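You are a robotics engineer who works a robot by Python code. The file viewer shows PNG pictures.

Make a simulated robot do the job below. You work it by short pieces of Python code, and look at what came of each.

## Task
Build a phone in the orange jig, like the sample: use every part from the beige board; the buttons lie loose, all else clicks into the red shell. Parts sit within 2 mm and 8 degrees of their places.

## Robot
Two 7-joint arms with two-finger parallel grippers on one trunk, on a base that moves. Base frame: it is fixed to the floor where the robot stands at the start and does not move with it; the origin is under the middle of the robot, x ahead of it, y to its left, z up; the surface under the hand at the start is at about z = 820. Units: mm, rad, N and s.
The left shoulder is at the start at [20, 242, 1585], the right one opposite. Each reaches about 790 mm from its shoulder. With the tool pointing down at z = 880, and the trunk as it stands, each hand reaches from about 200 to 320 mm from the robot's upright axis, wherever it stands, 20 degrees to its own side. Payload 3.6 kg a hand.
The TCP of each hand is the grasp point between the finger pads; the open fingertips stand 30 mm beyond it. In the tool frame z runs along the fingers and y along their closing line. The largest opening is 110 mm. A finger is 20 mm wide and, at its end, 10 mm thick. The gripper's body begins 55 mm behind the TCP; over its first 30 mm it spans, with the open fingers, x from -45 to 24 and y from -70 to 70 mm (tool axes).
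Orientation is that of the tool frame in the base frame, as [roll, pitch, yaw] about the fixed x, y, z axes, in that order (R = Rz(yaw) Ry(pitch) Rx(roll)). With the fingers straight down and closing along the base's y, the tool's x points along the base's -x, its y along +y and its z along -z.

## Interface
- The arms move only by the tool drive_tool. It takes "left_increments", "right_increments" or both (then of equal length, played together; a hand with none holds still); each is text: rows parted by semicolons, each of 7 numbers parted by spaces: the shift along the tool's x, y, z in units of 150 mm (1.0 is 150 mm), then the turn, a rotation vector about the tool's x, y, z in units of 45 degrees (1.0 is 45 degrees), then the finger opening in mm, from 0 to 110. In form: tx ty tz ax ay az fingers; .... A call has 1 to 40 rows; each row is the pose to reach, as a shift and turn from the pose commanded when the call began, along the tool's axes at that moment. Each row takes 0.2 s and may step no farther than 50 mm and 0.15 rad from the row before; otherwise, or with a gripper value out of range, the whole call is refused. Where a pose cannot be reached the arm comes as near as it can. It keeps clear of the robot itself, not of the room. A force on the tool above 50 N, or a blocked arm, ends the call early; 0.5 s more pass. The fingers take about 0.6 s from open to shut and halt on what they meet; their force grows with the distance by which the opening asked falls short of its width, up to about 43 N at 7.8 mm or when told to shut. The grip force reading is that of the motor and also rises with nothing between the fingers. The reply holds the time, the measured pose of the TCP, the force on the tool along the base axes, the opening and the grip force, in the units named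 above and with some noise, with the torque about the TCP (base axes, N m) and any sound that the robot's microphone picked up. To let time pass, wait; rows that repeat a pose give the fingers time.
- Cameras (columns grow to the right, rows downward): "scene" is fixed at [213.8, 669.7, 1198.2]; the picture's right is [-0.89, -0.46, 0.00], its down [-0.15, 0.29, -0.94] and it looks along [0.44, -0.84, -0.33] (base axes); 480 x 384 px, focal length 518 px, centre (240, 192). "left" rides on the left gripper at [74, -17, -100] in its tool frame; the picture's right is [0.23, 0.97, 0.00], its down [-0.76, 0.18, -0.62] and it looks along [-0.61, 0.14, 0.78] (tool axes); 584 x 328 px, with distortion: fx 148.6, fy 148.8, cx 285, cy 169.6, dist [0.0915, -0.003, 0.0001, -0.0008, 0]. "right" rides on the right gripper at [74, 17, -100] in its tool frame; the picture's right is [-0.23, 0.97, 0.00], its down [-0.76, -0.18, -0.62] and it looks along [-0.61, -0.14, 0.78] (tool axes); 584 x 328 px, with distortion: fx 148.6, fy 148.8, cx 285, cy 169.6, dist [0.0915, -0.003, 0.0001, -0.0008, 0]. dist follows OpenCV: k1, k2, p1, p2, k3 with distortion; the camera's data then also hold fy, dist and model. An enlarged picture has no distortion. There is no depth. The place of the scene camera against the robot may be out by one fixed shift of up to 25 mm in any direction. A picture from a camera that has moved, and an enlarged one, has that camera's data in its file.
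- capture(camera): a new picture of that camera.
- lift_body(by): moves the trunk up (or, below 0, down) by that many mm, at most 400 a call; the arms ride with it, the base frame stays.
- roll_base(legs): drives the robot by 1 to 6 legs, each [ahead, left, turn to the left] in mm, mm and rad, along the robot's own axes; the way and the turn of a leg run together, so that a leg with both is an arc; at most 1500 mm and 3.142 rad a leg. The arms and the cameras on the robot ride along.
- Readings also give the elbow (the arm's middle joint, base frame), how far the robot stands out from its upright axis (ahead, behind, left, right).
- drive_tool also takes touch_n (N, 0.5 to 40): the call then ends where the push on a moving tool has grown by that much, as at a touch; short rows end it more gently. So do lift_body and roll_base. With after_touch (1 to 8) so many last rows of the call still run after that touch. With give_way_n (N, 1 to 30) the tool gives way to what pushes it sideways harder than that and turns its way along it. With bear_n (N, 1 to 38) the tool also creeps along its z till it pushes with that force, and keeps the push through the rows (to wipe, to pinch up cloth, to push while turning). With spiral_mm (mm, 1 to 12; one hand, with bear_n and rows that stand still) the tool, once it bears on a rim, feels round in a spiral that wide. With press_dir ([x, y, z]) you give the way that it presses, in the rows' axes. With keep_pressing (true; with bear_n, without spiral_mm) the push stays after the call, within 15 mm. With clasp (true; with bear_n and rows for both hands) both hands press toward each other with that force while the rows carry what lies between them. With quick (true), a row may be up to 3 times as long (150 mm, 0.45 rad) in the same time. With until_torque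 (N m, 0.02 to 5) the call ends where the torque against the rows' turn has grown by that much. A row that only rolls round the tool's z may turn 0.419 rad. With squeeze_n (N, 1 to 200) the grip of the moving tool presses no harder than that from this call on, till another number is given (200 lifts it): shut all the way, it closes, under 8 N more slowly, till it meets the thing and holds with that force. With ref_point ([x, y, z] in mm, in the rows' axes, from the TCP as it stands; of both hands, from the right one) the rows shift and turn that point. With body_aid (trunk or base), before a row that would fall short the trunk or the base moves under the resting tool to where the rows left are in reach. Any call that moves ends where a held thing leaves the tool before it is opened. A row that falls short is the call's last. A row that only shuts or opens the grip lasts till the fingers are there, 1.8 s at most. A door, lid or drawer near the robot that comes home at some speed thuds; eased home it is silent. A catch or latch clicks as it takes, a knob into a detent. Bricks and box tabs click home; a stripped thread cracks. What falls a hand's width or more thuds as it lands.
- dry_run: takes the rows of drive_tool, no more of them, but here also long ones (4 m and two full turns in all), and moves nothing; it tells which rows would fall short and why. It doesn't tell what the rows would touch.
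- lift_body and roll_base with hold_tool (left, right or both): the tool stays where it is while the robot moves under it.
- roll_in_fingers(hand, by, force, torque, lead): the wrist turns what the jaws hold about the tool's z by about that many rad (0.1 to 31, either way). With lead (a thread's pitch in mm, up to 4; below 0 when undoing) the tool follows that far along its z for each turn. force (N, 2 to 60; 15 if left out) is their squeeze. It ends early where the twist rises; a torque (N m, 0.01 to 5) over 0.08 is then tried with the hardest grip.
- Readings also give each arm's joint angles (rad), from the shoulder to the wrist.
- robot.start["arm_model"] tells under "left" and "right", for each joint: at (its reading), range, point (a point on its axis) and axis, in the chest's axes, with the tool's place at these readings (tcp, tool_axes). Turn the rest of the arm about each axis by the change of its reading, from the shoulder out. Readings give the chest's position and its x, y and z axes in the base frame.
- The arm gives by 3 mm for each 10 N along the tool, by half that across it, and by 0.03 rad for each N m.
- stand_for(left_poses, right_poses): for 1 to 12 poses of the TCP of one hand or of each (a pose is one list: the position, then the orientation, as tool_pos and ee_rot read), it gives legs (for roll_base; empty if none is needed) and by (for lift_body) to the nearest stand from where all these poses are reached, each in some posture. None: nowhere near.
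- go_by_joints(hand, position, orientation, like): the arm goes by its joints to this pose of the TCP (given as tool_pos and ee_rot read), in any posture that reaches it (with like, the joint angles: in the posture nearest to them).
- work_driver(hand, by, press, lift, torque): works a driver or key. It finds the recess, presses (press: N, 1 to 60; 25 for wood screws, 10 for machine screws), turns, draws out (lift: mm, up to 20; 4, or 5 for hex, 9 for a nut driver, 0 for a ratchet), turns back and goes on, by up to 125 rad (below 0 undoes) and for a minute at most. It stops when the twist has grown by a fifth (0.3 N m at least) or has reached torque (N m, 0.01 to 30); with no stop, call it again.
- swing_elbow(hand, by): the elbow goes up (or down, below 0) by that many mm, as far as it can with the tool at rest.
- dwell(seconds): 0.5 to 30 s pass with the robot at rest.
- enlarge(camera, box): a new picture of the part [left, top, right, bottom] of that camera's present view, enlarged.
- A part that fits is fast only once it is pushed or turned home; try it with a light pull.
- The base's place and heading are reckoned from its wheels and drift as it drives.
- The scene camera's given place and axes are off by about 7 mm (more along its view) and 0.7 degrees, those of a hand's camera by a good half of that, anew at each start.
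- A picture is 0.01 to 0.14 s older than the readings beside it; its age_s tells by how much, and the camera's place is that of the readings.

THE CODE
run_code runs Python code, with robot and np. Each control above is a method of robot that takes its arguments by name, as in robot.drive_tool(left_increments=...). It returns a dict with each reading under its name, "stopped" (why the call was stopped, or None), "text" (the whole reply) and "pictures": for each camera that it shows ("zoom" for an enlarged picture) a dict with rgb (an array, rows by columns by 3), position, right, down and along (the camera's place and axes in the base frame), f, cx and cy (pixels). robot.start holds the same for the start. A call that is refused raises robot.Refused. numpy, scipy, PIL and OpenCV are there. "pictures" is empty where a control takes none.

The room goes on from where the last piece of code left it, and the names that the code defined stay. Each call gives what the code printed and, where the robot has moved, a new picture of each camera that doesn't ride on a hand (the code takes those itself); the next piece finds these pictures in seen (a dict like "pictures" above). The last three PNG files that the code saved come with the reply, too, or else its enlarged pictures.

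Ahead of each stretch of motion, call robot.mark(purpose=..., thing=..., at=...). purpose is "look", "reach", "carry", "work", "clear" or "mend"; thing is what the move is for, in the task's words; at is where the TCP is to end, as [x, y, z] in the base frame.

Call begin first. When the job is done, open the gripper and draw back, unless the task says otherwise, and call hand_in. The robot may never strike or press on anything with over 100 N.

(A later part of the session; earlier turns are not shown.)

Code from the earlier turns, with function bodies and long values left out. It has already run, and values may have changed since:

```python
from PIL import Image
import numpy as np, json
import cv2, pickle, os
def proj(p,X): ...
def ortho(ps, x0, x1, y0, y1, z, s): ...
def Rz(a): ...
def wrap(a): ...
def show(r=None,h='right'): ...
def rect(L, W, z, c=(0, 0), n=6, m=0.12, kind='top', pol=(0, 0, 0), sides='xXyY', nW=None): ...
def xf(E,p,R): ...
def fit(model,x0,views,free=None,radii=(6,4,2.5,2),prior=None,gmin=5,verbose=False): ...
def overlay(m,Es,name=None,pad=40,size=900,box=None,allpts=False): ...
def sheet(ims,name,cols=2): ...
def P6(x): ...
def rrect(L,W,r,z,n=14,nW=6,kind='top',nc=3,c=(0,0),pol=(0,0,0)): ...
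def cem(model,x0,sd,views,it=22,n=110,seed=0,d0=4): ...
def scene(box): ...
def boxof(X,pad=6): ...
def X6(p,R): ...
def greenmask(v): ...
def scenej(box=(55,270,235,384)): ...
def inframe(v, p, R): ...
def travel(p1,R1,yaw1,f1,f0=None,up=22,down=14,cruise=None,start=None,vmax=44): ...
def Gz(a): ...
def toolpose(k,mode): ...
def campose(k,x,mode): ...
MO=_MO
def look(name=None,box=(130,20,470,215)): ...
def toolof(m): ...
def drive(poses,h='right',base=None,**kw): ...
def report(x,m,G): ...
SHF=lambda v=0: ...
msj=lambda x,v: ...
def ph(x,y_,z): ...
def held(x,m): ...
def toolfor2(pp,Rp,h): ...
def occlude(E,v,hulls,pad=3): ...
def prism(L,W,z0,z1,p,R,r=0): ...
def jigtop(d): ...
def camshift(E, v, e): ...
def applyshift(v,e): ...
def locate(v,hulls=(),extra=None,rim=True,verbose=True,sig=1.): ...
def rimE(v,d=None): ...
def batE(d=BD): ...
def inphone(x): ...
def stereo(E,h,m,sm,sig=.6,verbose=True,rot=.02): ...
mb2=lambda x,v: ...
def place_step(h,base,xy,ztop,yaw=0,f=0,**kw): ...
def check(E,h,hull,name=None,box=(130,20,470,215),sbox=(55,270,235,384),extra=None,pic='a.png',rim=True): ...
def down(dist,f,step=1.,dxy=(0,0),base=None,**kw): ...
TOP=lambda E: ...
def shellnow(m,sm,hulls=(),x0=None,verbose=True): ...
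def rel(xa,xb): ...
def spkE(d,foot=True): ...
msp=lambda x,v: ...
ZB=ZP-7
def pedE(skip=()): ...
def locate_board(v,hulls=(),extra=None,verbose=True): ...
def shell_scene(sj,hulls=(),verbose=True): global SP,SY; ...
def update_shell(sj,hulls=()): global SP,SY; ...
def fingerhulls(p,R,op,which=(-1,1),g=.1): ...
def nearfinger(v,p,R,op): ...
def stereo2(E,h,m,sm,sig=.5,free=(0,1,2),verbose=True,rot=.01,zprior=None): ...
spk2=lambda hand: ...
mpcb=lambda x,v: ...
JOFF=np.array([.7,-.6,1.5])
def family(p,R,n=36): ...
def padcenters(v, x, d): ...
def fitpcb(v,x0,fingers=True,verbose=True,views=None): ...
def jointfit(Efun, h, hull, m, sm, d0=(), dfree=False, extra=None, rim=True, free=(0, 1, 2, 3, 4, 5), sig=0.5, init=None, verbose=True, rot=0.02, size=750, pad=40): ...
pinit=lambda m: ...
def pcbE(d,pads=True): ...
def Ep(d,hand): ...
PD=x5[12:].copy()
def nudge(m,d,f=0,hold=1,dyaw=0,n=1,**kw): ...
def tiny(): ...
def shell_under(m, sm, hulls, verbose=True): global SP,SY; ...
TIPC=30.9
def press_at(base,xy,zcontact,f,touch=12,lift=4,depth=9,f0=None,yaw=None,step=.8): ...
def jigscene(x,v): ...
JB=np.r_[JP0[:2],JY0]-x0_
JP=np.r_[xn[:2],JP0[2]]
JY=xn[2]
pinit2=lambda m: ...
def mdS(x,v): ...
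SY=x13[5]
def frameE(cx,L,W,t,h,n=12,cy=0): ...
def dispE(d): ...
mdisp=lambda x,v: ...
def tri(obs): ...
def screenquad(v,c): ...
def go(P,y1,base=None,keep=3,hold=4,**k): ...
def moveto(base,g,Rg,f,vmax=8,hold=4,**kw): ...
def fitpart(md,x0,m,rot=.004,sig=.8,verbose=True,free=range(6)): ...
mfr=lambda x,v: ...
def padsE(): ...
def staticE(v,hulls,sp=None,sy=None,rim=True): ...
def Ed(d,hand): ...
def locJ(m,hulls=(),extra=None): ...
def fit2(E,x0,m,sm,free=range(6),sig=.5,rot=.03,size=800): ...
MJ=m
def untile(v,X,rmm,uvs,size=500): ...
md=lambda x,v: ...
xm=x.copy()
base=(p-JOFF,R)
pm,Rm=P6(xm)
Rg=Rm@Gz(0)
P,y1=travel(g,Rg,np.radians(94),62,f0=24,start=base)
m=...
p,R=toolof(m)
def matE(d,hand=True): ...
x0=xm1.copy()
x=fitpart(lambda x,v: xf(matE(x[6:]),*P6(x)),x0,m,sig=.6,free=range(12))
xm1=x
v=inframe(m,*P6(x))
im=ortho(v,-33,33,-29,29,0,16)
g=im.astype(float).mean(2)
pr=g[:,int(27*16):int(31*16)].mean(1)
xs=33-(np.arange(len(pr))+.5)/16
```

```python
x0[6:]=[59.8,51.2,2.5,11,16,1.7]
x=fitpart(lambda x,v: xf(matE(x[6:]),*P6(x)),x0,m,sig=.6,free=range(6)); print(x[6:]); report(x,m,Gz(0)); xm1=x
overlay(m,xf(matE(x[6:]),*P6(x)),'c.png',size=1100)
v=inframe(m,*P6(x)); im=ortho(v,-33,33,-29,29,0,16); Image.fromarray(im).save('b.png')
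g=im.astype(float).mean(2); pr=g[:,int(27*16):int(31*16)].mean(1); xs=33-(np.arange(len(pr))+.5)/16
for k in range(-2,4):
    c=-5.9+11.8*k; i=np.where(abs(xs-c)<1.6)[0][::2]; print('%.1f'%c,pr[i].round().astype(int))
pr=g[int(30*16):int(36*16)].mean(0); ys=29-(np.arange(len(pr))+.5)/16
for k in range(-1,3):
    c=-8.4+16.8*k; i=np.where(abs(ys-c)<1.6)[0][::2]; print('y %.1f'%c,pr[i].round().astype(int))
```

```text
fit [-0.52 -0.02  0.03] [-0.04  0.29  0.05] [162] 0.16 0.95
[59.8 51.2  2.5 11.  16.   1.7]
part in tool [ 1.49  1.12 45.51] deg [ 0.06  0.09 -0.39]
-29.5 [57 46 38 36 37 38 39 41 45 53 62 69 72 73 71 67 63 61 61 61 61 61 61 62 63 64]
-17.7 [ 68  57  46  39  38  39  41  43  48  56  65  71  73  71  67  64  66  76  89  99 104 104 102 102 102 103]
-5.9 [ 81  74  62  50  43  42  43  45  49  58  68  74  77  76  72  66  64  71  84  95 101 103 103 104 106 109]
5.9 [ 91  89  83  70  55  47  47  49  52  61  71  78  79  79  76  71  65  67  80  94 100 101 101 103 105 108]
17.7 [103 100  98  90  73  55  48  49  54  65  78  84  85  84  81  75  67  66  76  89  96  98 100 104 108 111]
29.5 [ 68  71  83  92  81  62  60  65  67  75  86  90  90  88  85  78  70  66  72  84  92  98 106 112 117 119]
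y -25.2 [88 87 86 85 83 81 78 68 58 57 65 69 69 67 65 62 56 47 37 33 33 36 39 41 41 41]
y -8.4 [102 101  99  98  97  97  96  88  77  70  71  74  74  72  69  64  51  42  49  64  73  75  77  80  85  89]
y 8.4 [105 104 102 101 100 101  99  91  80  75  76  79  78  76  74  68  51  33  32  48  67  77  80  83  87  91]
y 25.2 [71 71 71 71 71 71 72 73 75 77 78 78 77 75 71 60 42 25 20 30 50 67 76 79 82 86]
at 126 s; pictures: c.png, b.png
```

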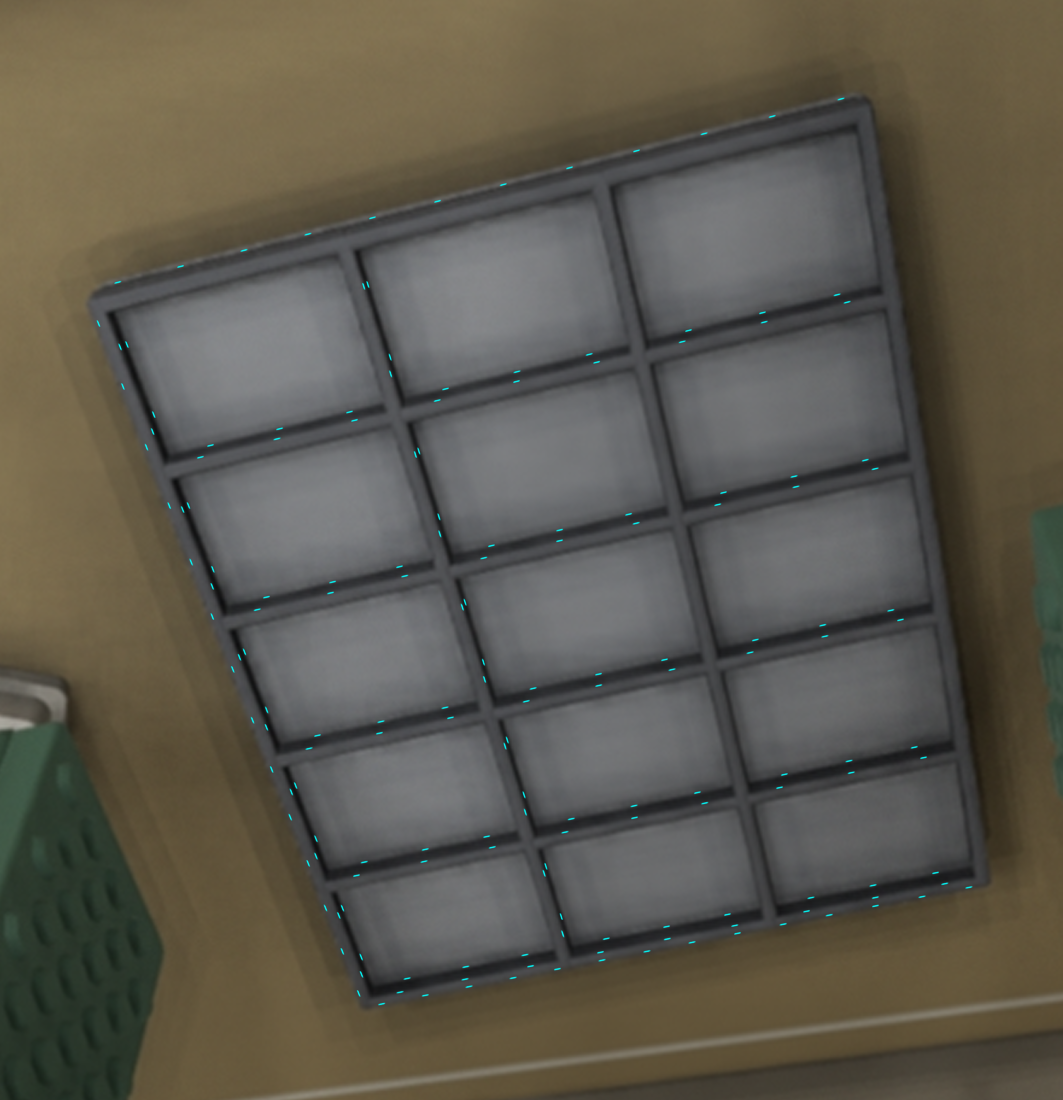

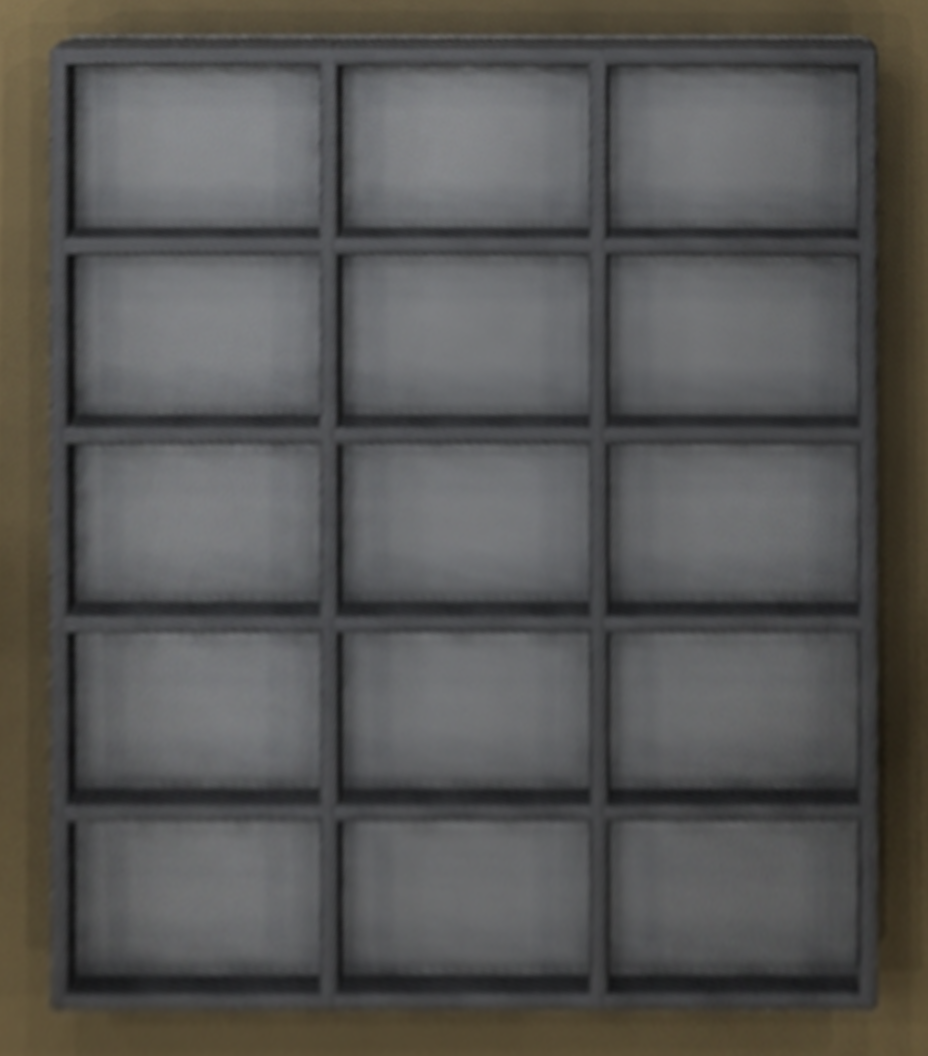

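```python
MD=np.array([59.8,51.2,2.5,11,16,1.7])
pm,Rm=P6(xm1); Rm=Rz(xm1[5]); base=toolof(m); Rg=Rm@Gz(0); g=pm+[0,0,28.8]
robot.mark(purpose="reach",thing="key mat",at=g.round(1).tolist())
moveto(base,g,Rg,62,vmax=8,hold=3)
drive([(g,Rg,0)]*2,base=(g,Rg),squeeze_n=12); show()
m=look('m2')
x=fitpart(lambda x,v: xf(matE(x[6:]),*P6(x)),np.r_[xm1[:6],MD],m,sig=1.,rot=.02); report(x,m,Gz(0)); HM=held(x,m); xm2=x
p,R=toolof(m); overlay(m,occlude(xf(matE(x[6:]),*P6(x)),m,nearfinger(m,p,R,m['op'])),'c.png',size=900,pad=90); print(p,g)
```

```text
t 129.2 stop None pos [748.8, -448.4, 864.7] rot [3.141, 0.004, 1.642] F [0.4, 0.0, 0.0] M [-0.03, 0.02, 0.0] open 51.0 gf 13.1 q [0.602, 1.339, -1.789, 0.801, 2.728, -0.754, 1.309] elb [574.6, -358.2, 1268.6]
   > right joints allow a turn about the tool's z of: [1.745, -4.538]
   > stops so far: 1
fit [-0.38  0.42  0.29] [-0.03  0.11  0.12] [162] 0.12 0.96
part in tool [ 1.03 -0.29 28.48] deg [-0.09 -0.06  0.01]
[ 748.79 -448.99  865.03] [ 748.82 -448.52  865.05]
at 129 s; pictures: scene, c.png
```

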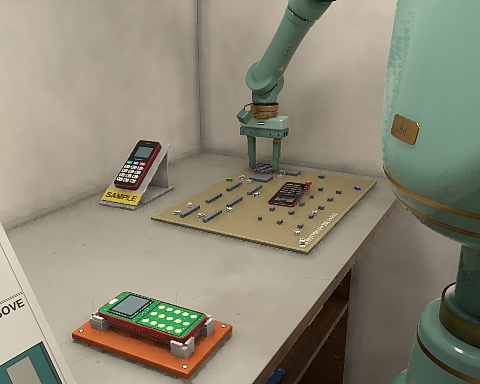

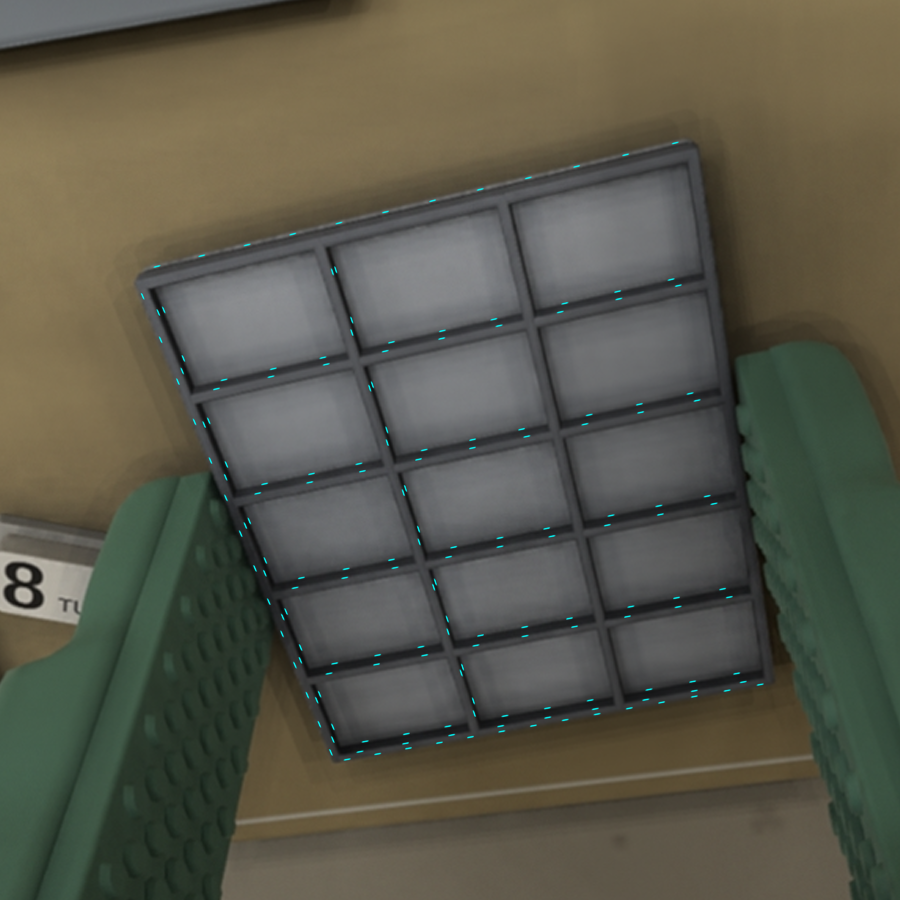

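```python
sj=scenej(); sj['mask']=None
xj,info=fit(jigscene,np.r_[JP[:2],JY],[sj],radii=(4,3,2,1.5)); print('jig',xj,np.r_[JP[:2],JY],'JB',JB,info['med'])
p,R=toolof(m); base=(p+JOFF,R)
pt,Rt=toolfor2(ph(PD[3],0,12),Rz(SY+np.pi),HM)
robot.mark(purpose="carry",thing="key mat",at=(pt-[0,0,8.5]).round(1).tolist())
P,y1=travel(pt,Rt,np.radians(181),0,start=base); print(len(P))
if go(P,y1,base=base,hold=6):
    show()
    m=look('m3'); sm=scenej()
    x,HM2,ims=jointfit(lambda d,hand: matE(MD,hand),HM,(60,51.5,-2.5,0),m,sm,extra=None); xm3=x
    sheet(ims,'a.png')
```

```text
jig [568.18 247.34   0.02] [568.15 247.39   0.02] JB [-0.01  0.01  0.  ] 0.23152552034855067
20
t 134.5 stop None pos [543.0, 247.8, 893.8] rot [3.14, -0.003, -3.128] F [0.0, -0.4, -0.2] M [0.04, 0.0, -0.02] open 51.0 gf 13.6 q [1.021, 0.195, -1.637, 1.316, 1.48, -1.508, 2.271] elb [591.9, -20.1, 1182.0]
   > right joints allow a turn about the tool's z of: [0.698, -5.236]
   > stops so far: 1
part in phone [-27.08   0.43  12.17] [ -0.11  -0.51 179.61] [280, 109] 0.23 0.98 | in tool [ 1.6  -0.   27.76] | cam [-0.47  0.01 -0.21] [1.07 0.48 0.51]
at 135 s; pictures: scene, a.png
```

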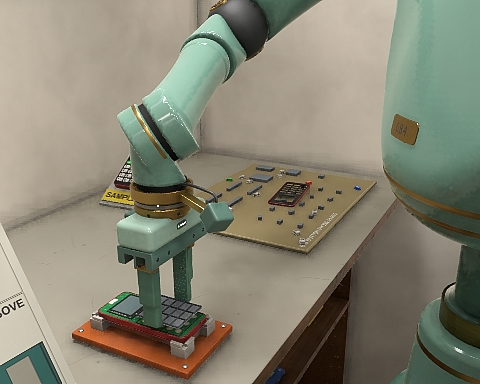

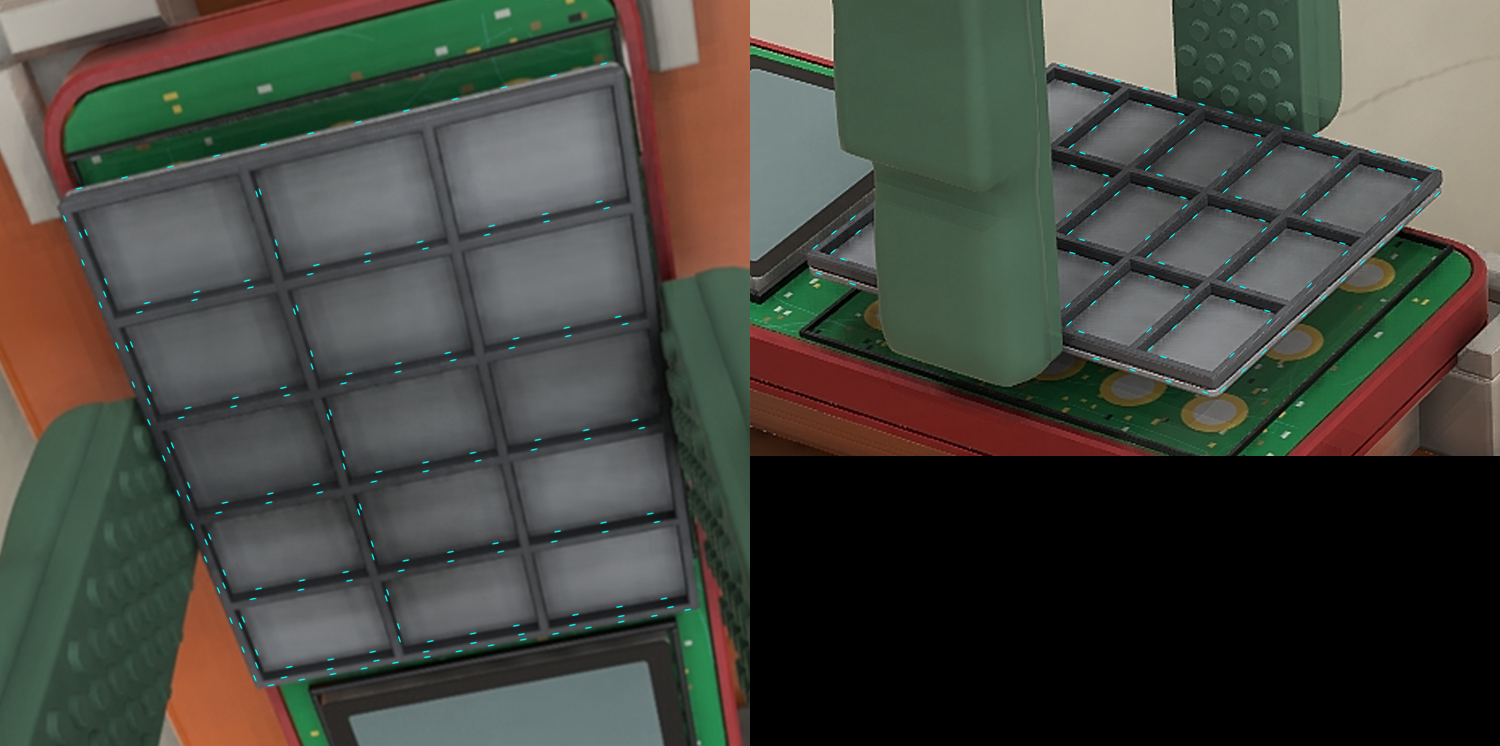

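```python
base=toolof(m); HM=HM2
place_step(HM,base,(PD[3],0),4.5,yaw=np.pi,vmax=5,hold=5); show()
m=look('m4'); sm=scenej()
x,HM2,ims=jointfit(lambda d,hand: matE(MD,hand),HM,(60,51.5,-2.5,0),m,sm,extra=None,size=950,pad=70); xm4=x
sheet(ims,'a.png')
```

```text
t 136.4 stop None pos [541.3, 247.3, 886.5] rot [-3.139, 0.006, -3.121] F [0.4, 0.4, -0.2] M [0.01, 0.0, 0.03] open 51.0 gf 13.7 q [1.009, 0.183, -1.646, 1.293, 1.459, -1.497, 2.258] elb [588.5, -16.1, 1179.6]
   > right joints allow a turn about the tool's z of: [0.698, -5.236]
   > stops so far: 1
part in phone [-27.06   0.04   4.47] [   0.18    0.14 -179.91] [279, 116] 0.24 0.99 | in tool [ 1.56 -0.01 27.81] | cam [ 0.19 -0.64 -0.98] [-0.32 -0.99  0.84]
at 136 s; pictures: scene, a.png
```

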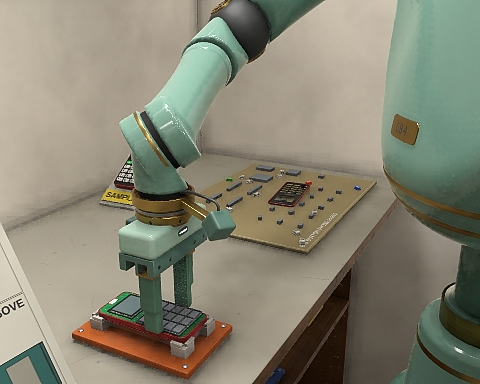

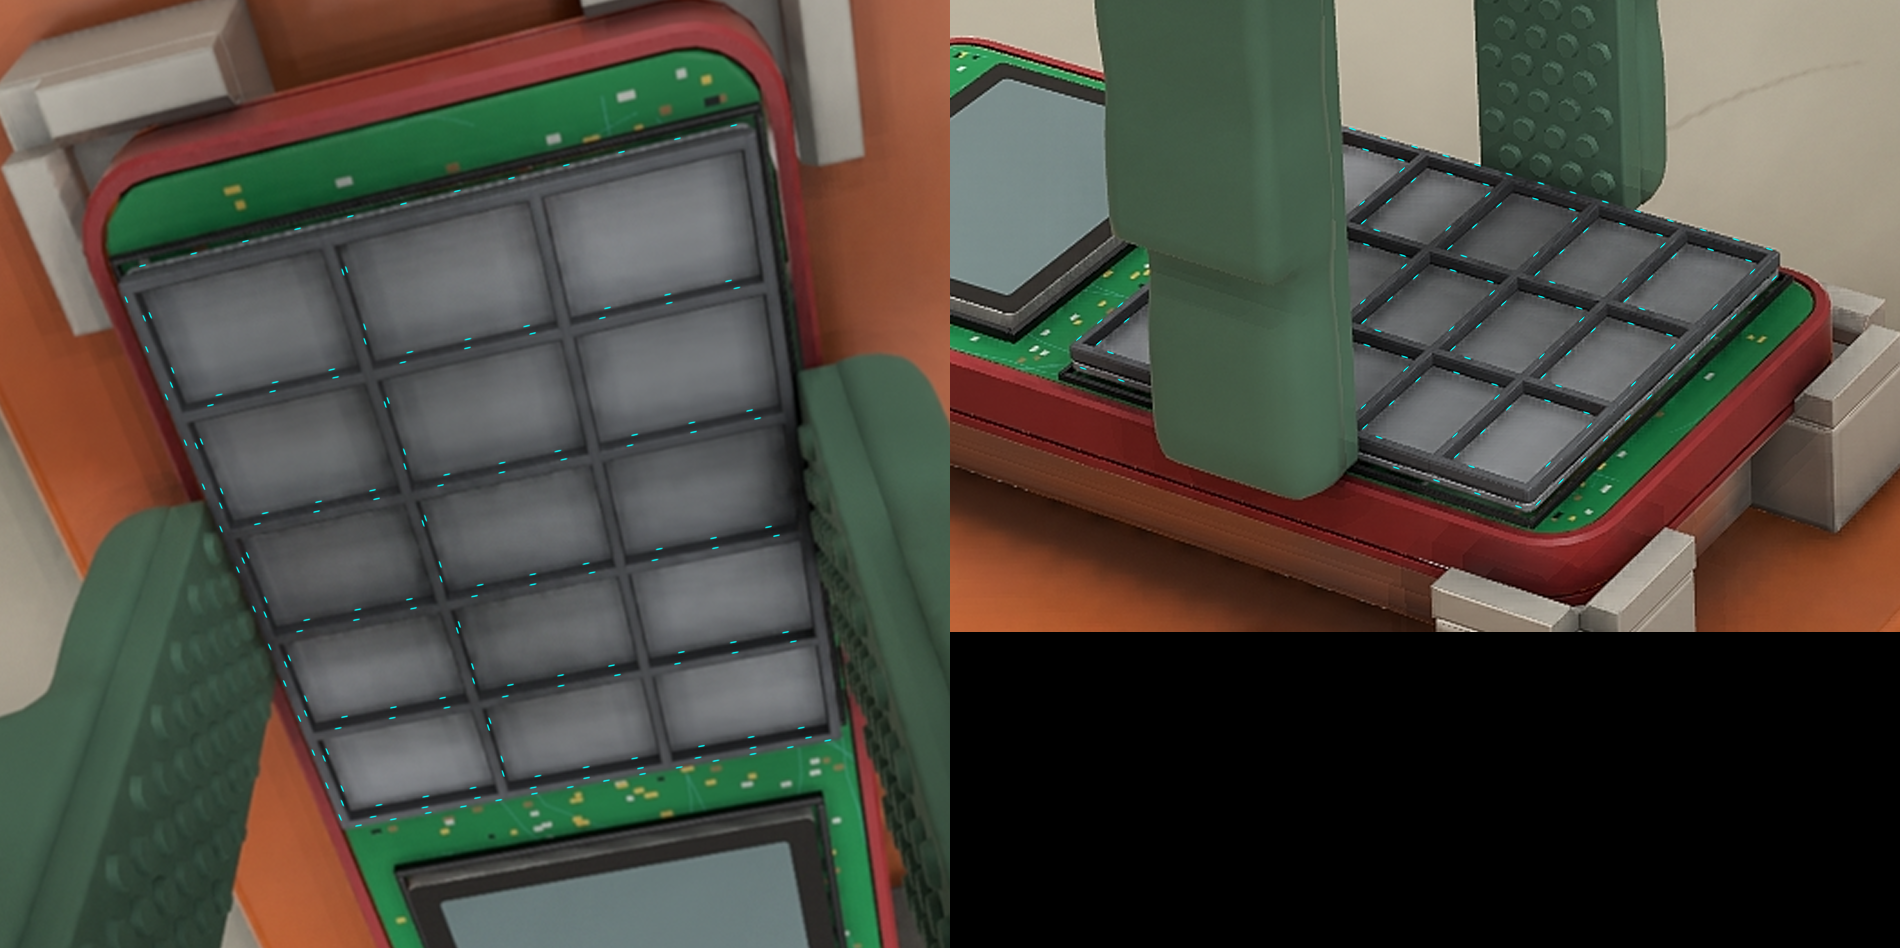

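```python
p,R=toolof(m)
q=p+Rz(SY)@np.array([.3,-.04,-.25])
robot.mark(purpose="carry",thing="key mat",at=q.round(1).tolist())
P=[(q,R,0)]*3+[(q,R,56)]*3
drive(P,base=(p,R)); show()
robot.mark(purpose="reach",thing="key mat",at=(q+[0,0,5.5]).round(1).tolist())
P=[(q+[0,0,2.5],R,56),(q+[0,0,5],R,56),(q+[0,0,5.5],R,56),(q+[0,0,5.5],R,56)]+[(q+[0,0,5.5],R,24)]*3
drive(P,base=(q,R),squeeze_n=200); show()
m=look('m5'); sm=scenej(); locJ(m,hulls=[prism(60,52,-2.5,0,ph(PD[3],0,3.7),Rz(SY))])
def fit2(E,x0,m,sm,free=range(6),sig=.5,rot=.03,size=800,pad=45):
    p,R=toolof(m); fh=fingerhulls(p,R,m['op'],g=-.6); m['mask']=None; sm['mask']=None
    md=lambda x,v: occlude(xf(E(v is m) if callable(E) else E,*P6(x)),v,fh,pad=2)
    x=cem(md,x0,[sig,sig,sig,0,0,.005],[m,sm],it=10,n=60,d0=3)
    x,info=fit(md,x,[m,sm],free=free,radii=(3,2,1.5),prior=lambda x:np.r_[wrap(x[3:5]-x0[3:5])/rot,wrap(x[5]-x0[5])/.2])
    print('part in phone',*inphone(x),info['n'],'%.2f %.2f'%(info['med'],info['inl']))
    return x,[overlay(v,md(x,v),size=size,pad=pad) for v in(m,sm)]
x,ims=fit2(lambda hand: matE(MD,hand),X6(ph(PD[3],0,3.6),Rz(SY)),m,sm)
sheet(ims,'a.png'); print(toolof(m)[0],q+[0,0,5.5])
```

```text
t 138.2 stop None pos [541.7, 247.0, 886.0] rot [-3.139, 0.006, -3.121] F [0.3, 0.3, 0.5] M [-0.01, 0.0, 0.0] open 56.4 gf 0.1 q [1.007, 0.183, -1.644, 1.29, 1.459, -1.496, 2.255] elb [588.5, -16.1, 1179.6]
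   > right joints allow a turn about the tool's z of: [0.698, -5.236]
   > stops so far: 1
t 139.9 stop None pos [541.7, 246.8, 891.0] rot [-3.139, 0.006, -3.121] F [-0.2, 0.4, 0.3] M [0.02, -0.03, -0.02] open 24.5 gf 0.1 q [1.018, 0.188, -1.642, 1.309, 1.47, -1.511, 2.269] elb [590.8, -19.2, 1181.7]
   > right joints allow a turn about the tool's z of: [0.698, -5.236]
   > stops so far: 1
located: shift [ 0.18 -0.16  0.1 ] [ 0.01 -1.42  1.37] [113] 0.15 1.00
part in phone [-26.98   0.01   4.3 ] [ 0.13 -0.02  0.12] [100, 93] 0.26 0.96
[542.26 247.1  890.31] [542.56 247.05 890.42]
at 140 s; pictures: scene, a.png
```

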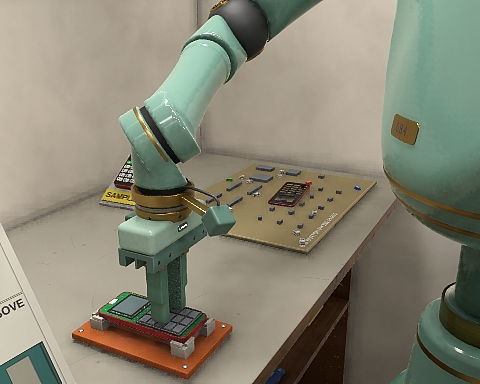

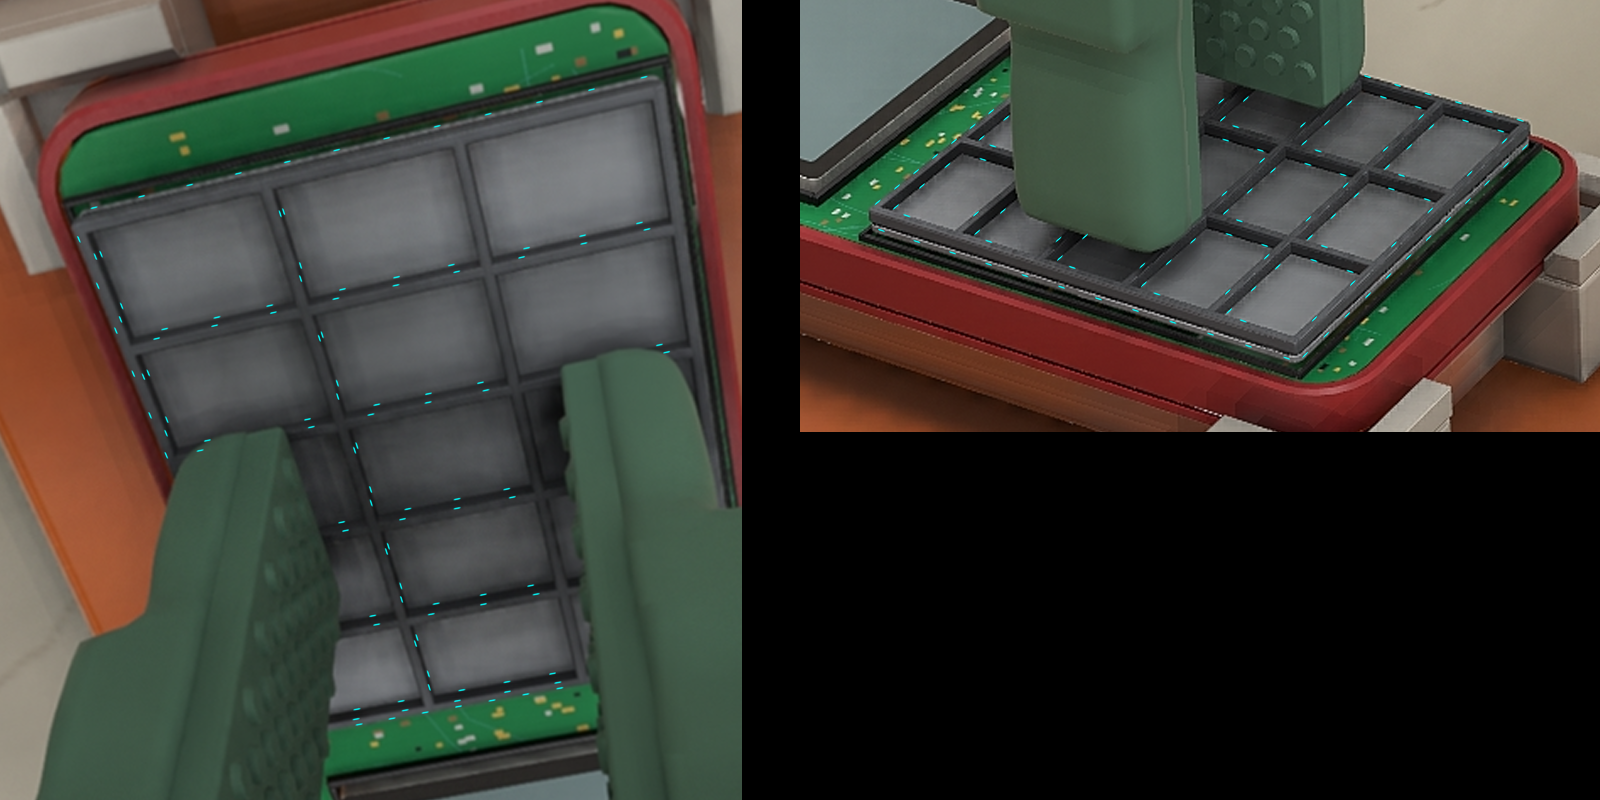

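```python
p,R=toolof(m); c=ph(PD[3],0,4.3+TIPC); c[:2]=(c[:2]+p[:2])/2
robot.mark(purpose="work",thing="key mat",at=(c-[0,0,1.2]).round(1).tolist())
P=[(c+[0,0,1.0],R,24)]+[(c-[0,0,.7*i],R,24) for i in range(0,12)]
drive(P,base=(p,R),touch_n=11); show()
m=look('m6'); sm=scenej(); locJ(m,hulls=[prism(60,52,-2.5,0,ph(PD[3],0,3.1),Rz(SY))])
x,ims=fit2(lambda hand: matE(MD,hand),X6(ph(PD[3],0,3.1),Rz(SY)),m,sm); xmat=x
sheet(ims,'a.png'); print(toolof(m)[0]); MJ=m
```

```text
t 142.9 stop stopped in row 12 (right hand): the force on the tool changed by as much as was asked; the commanded pose now lies on the row's line, as far along as the tool got pos [541.4, 247.9, 886.4] rot [-3.139, 0.006, -3.121] F [0.1, 0.0, 1.6] M [0.01, 0.04, -0.03] open 24.5 gf 0.0 q [1.009, 0.185, -1.641, 1.295, 1.461, -1.503, 2.258] elb [586.9, -18.4, 1181.3]
   > right joints allow a turn about the tool's z of: [0.698, -5.236]
   > heard: snap
   > stops so far: 1
   > stopped in row 12 (right hand): the force on the tool changed by as much as was asked; the commanded pose now lies on the row's line, as far along as the tool got
located: shift [ 0.31 -1.1   0.03] [ 0.43 -1.2   0.47] [107] 0.13 1.00
part in phone [-26.82   0.44   3.09] [0.13 0.04 0.05] [87, 97] 0.21 1.00
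[542.48 247.13 886.6 ]
at 143 s; pictures: scene, a.png
```

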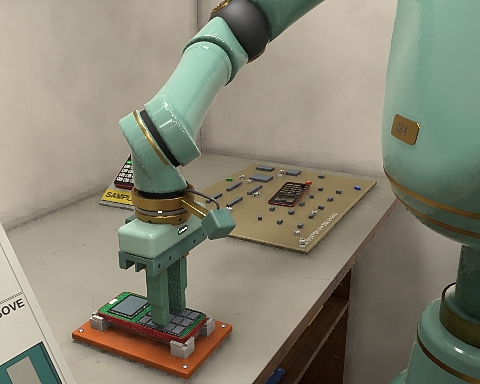

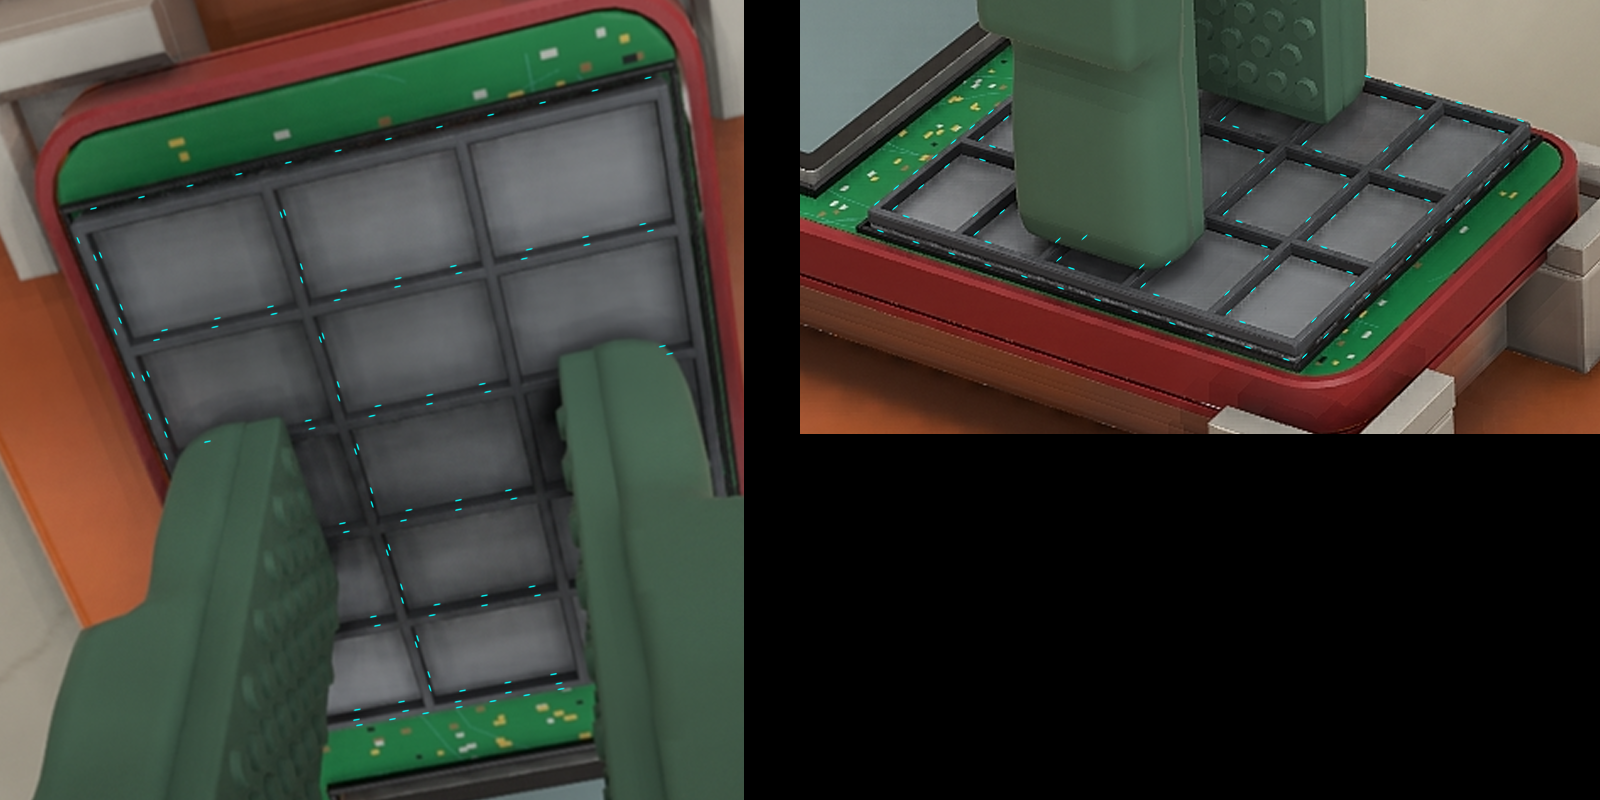

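```python
BT={'7':(770,-106),'#':(772,-152),'9':(721,-112),'1':(689,-166),'*':(680,-273),'2':(737,-348),'4':(767,-371),'CALL':(785,-340),'3':(688,-420),'8':(696,-455),'END':(605,-400),'OK':(497,-418),'6':(531,-232),'5':(526,-123),'0':(503,-92)}
BV=['start','v2','v3','v4','v6','b1','s1','p1','d1','m1']
def inview(v,X,mg=25):
    uv=proj(v,X)[0]; h_,w_=v['rgb'].shape[:2]
    if not(mg<uv[0]<w_-mg and mg<uv[1]<h_-mg) or (np.array(X)-v['position'])@v['along']<0: return False
    c=v['rgb'][int(uv[1])-3:int(uv[1])+4,int(uv[0])-3:int(uv[0])+4].reshape(-1,3).mean(0)
    return c.sum()>20
ims=[]
for n,(x_,y_) in BT.items():
    X=np.array([x_,y_,ZB+6.5]); c=[(np.linalg.norm(X-MO[k]['position'])/MO[k]['f'],k) for k in BV if inview(MO[k],X)]; c.sort()
    ks=[k for _,k in c if not greenmask(MO[k])[tuple(proj(MO[k],X)[0][::-1].astype(int))] or n=='CALL'][:2]
    for k in ks:
        im=ortho(MO[k],x_-22,x_+22,y_-22,y_+22,ZB+6.5,7).copy(); cv2.putText(im,n+' '+k,(4,18),0,.6,(255,255,0),2); ims.append(im)
    if len(ks)<2: ims.append(np.zeros_like(im))
sheet(ims,'a.png',cols=6)
```

```text
at 143 s; pictures: a.png
```

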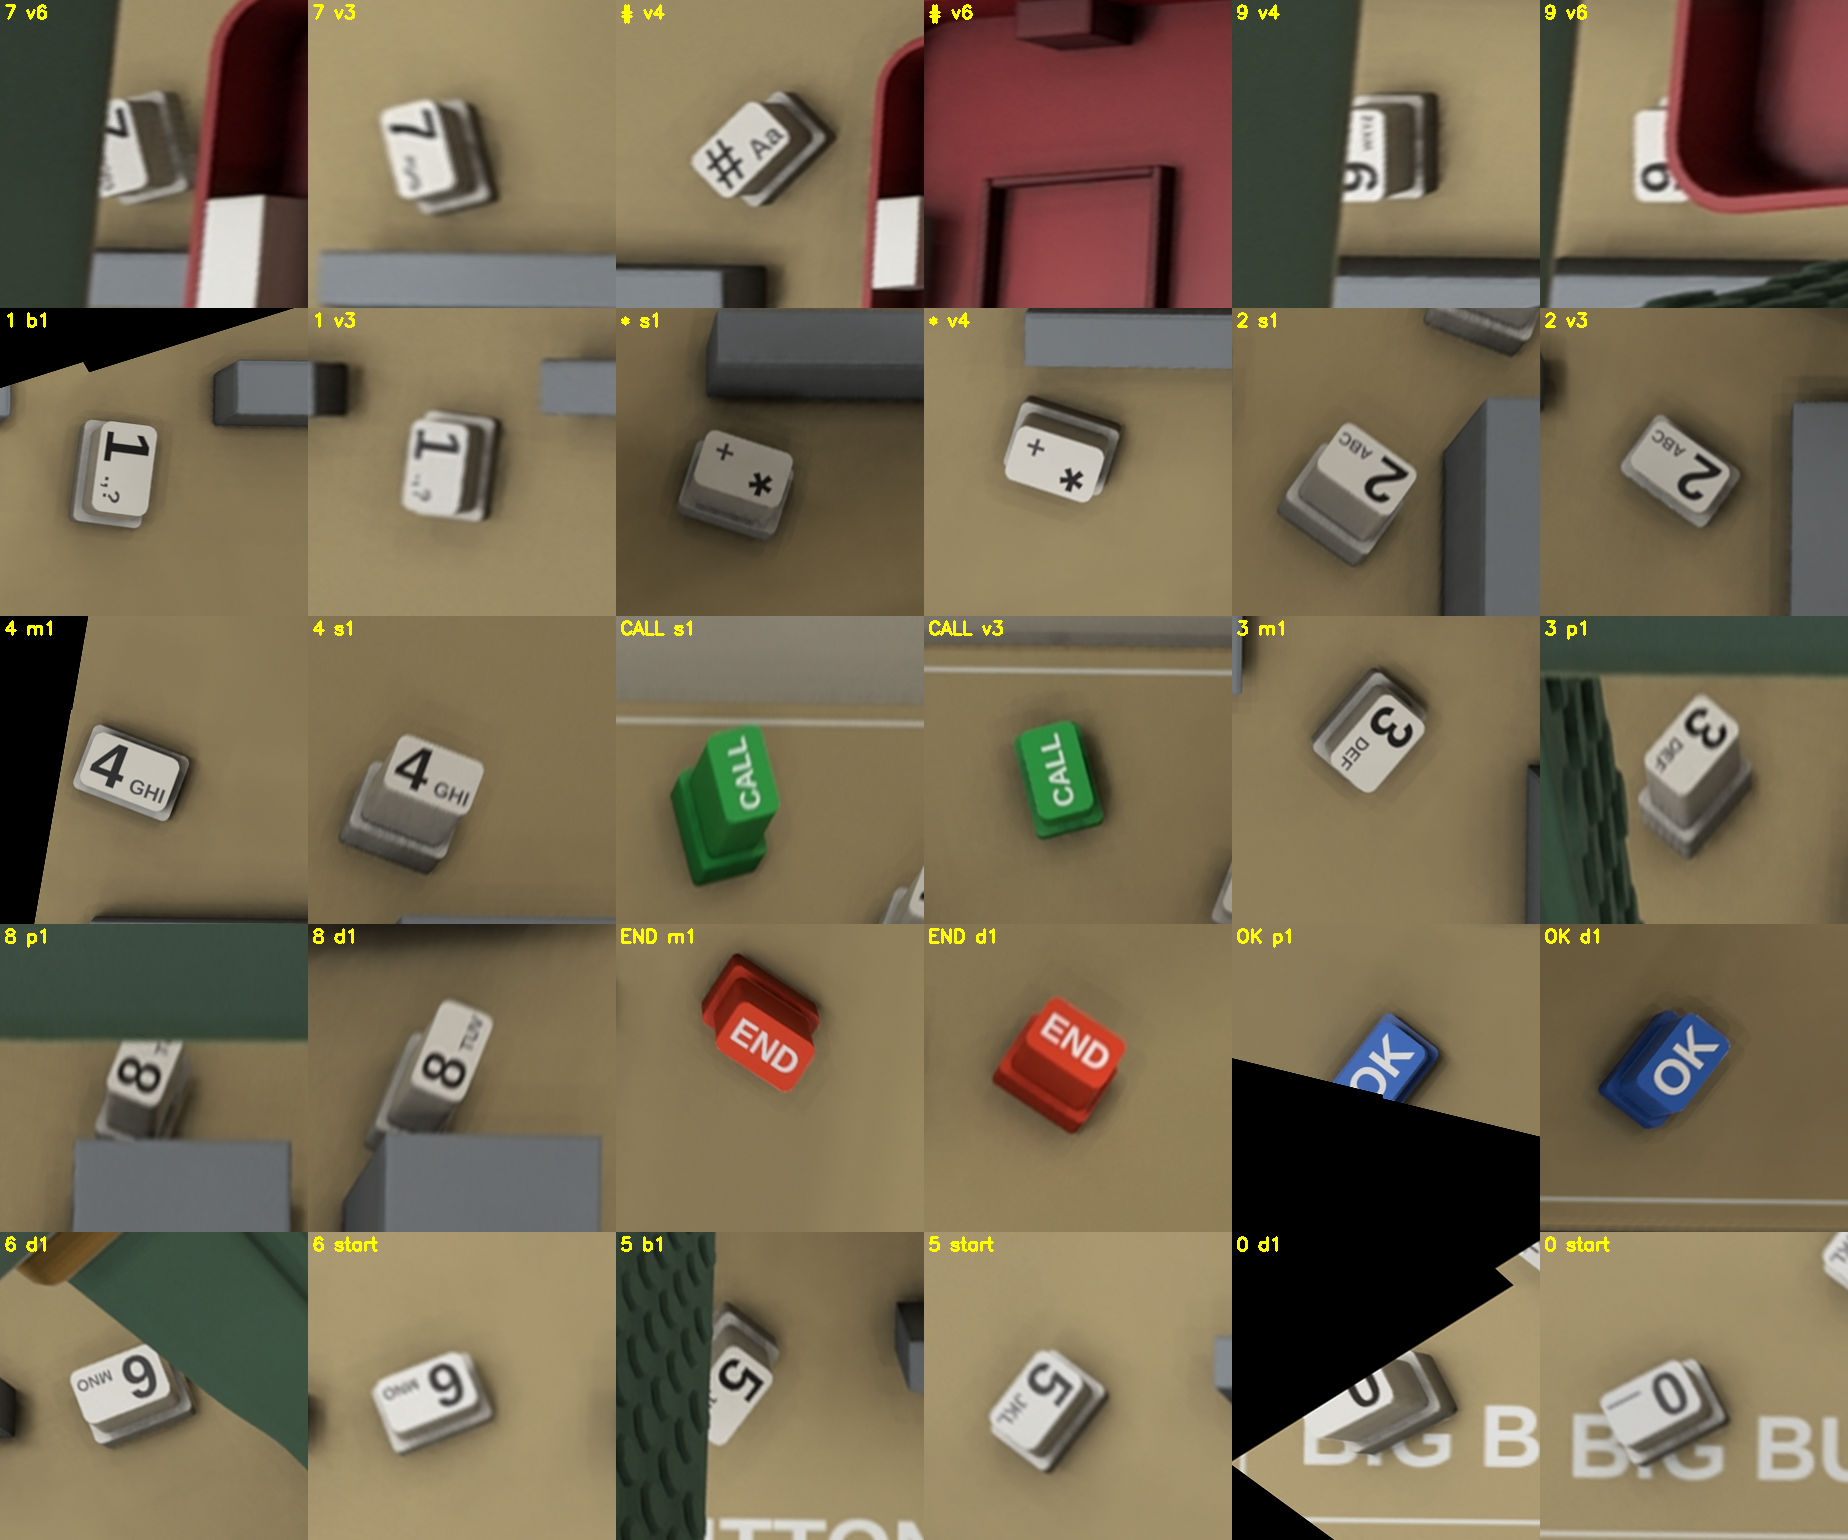

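```python
BYAW={'7':-75,'#':43,'9':90,'1':-95,'*':160,'2':145,'4':-20,'CALL':104,'3':232,'8':67,'END':-33,'OK':53,'6':200,'5':232,'0':210}
def btnE(d,v,p,R,pol=(-1,-1,-1),n=1,flange=True):
    # origin at the centre of the cap's top; x = label up (short), y = long
    lc,wc,r,Lf,Wf,H,hf=d
    E=[rrect(lc,wc,r,0,n=4*n,nW=7*n,nc=0,pol=pol)]
    if flange:
        F=np.vstack([rect(Lf,Wf,-H+hf,n=4*n,nW=7*n,m=1.3,pol=pol),rect(Lf,Wf,-H,n=4*n,nW=7*n,m=1.3,kind='foot')])
        F=occlude(xf(F,p,R),v,[prism(lc,wc,-H+hf,0,p,R,r)],pad=2)
        return np.vstack([xf(E[0],p,R),F])
    return xf(E[0],p,R)
sB=scene(boxof(np.array([[480,-480,826],[800,-80,840],[480,-80,826],[800,-480,840.]]))); sB['mask']=None; MO['sceneC']=sB
pairs=[('4','m1'),('4','s1'),('2','s1'),('3','m1'),('3','p1'),('1','b1'),('*','s1'),('*','v4'),('#','v4'),('6','d1'),('2','sceneC'),('3','sceneC'),('7','sceneC'),('5','sceneC'),('1','sceneC')]
BD=np.array([8.4,13.2,1.5,10.2,15.2,6.5,1.8]); X0=[]; VV=[]
for n,k in pairs:
    v={a:b for a,b in MO[k].items()}; v['mask']=None; VV.append(v)
    md=lambda x,v: btnE(BD,v,np.array([x[0],x[1],ZB+BD[5]]),Rz(x[2]))
    x=cem(md,[*BT[n],np.radians(BYAW[n])],[1.5,1.5,.05],[v],it=14,n=50,d0=5); X0.append(x)
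def mdall(x,v):
    i=[id(w) for w in VV].index(id(v)); q=x[7+3*i:10+3*i]; return btnE(x[:7],v,np.array([q[0],q[1],ZB+x[5]]),Rz(q[2]))
x=np.r_[BD,np.ravel(X0)]
x,info=fit(mdall,x,VV,free=[0,1,3,4,5,6]+list(range(7,len(x))),radii=(3,2,1.5)); print(x[:7],info['med'],info['inl'],info['sd'][:6])
for (n,k),q in zip(pairs,x[7:].reshape(-1,3)): print(n,k,q[:2],np.degrees(q[2]).round(1))
sheet([overlay(v,mdall(x,v),size=380,pad=14) for v in VV],'a.png',cols=5); BD1=x[:7].copy()
```

```text
[ 8.11 13.08  1.5  10.07 15.08  5.84  1.94] 0.13908248817638888 0.9965928449744463 [0.02 0.02 0.03 0.02 0.03 0.03]
4 m1 [ 766.76 -367.51] -20.8
4 s1 [ 767.16 -367.66] -20.5
2 s1 [ 736.65 -345.81] 144.3
3 m1 [ 691.46 -418.98] 229.4
3 p1 [ 692.46 -419.61] 229.2
1 b1 [ 688.19 -162.08] -97.4
* s1 [ 679.5  -269.37] 162.2
* v4 [ 679.29 -269.48] 162.2
# v4 [ 772.62 -147.07] 44.5
6 d1 [ 531.58 -226.83] 201.0
2 sceneC [ 736.72 -345.8 ] 143.2
3 sceneC [ 691.95 -418.99] 229.6
7 sceneC [ 766.51 -102.05] -102.6
5 sceneC [ 523.78 -116.77] 232.4
1 sceneC [ 688.33 -161.62] -98.1
at 143 s; pictures: a.png
```

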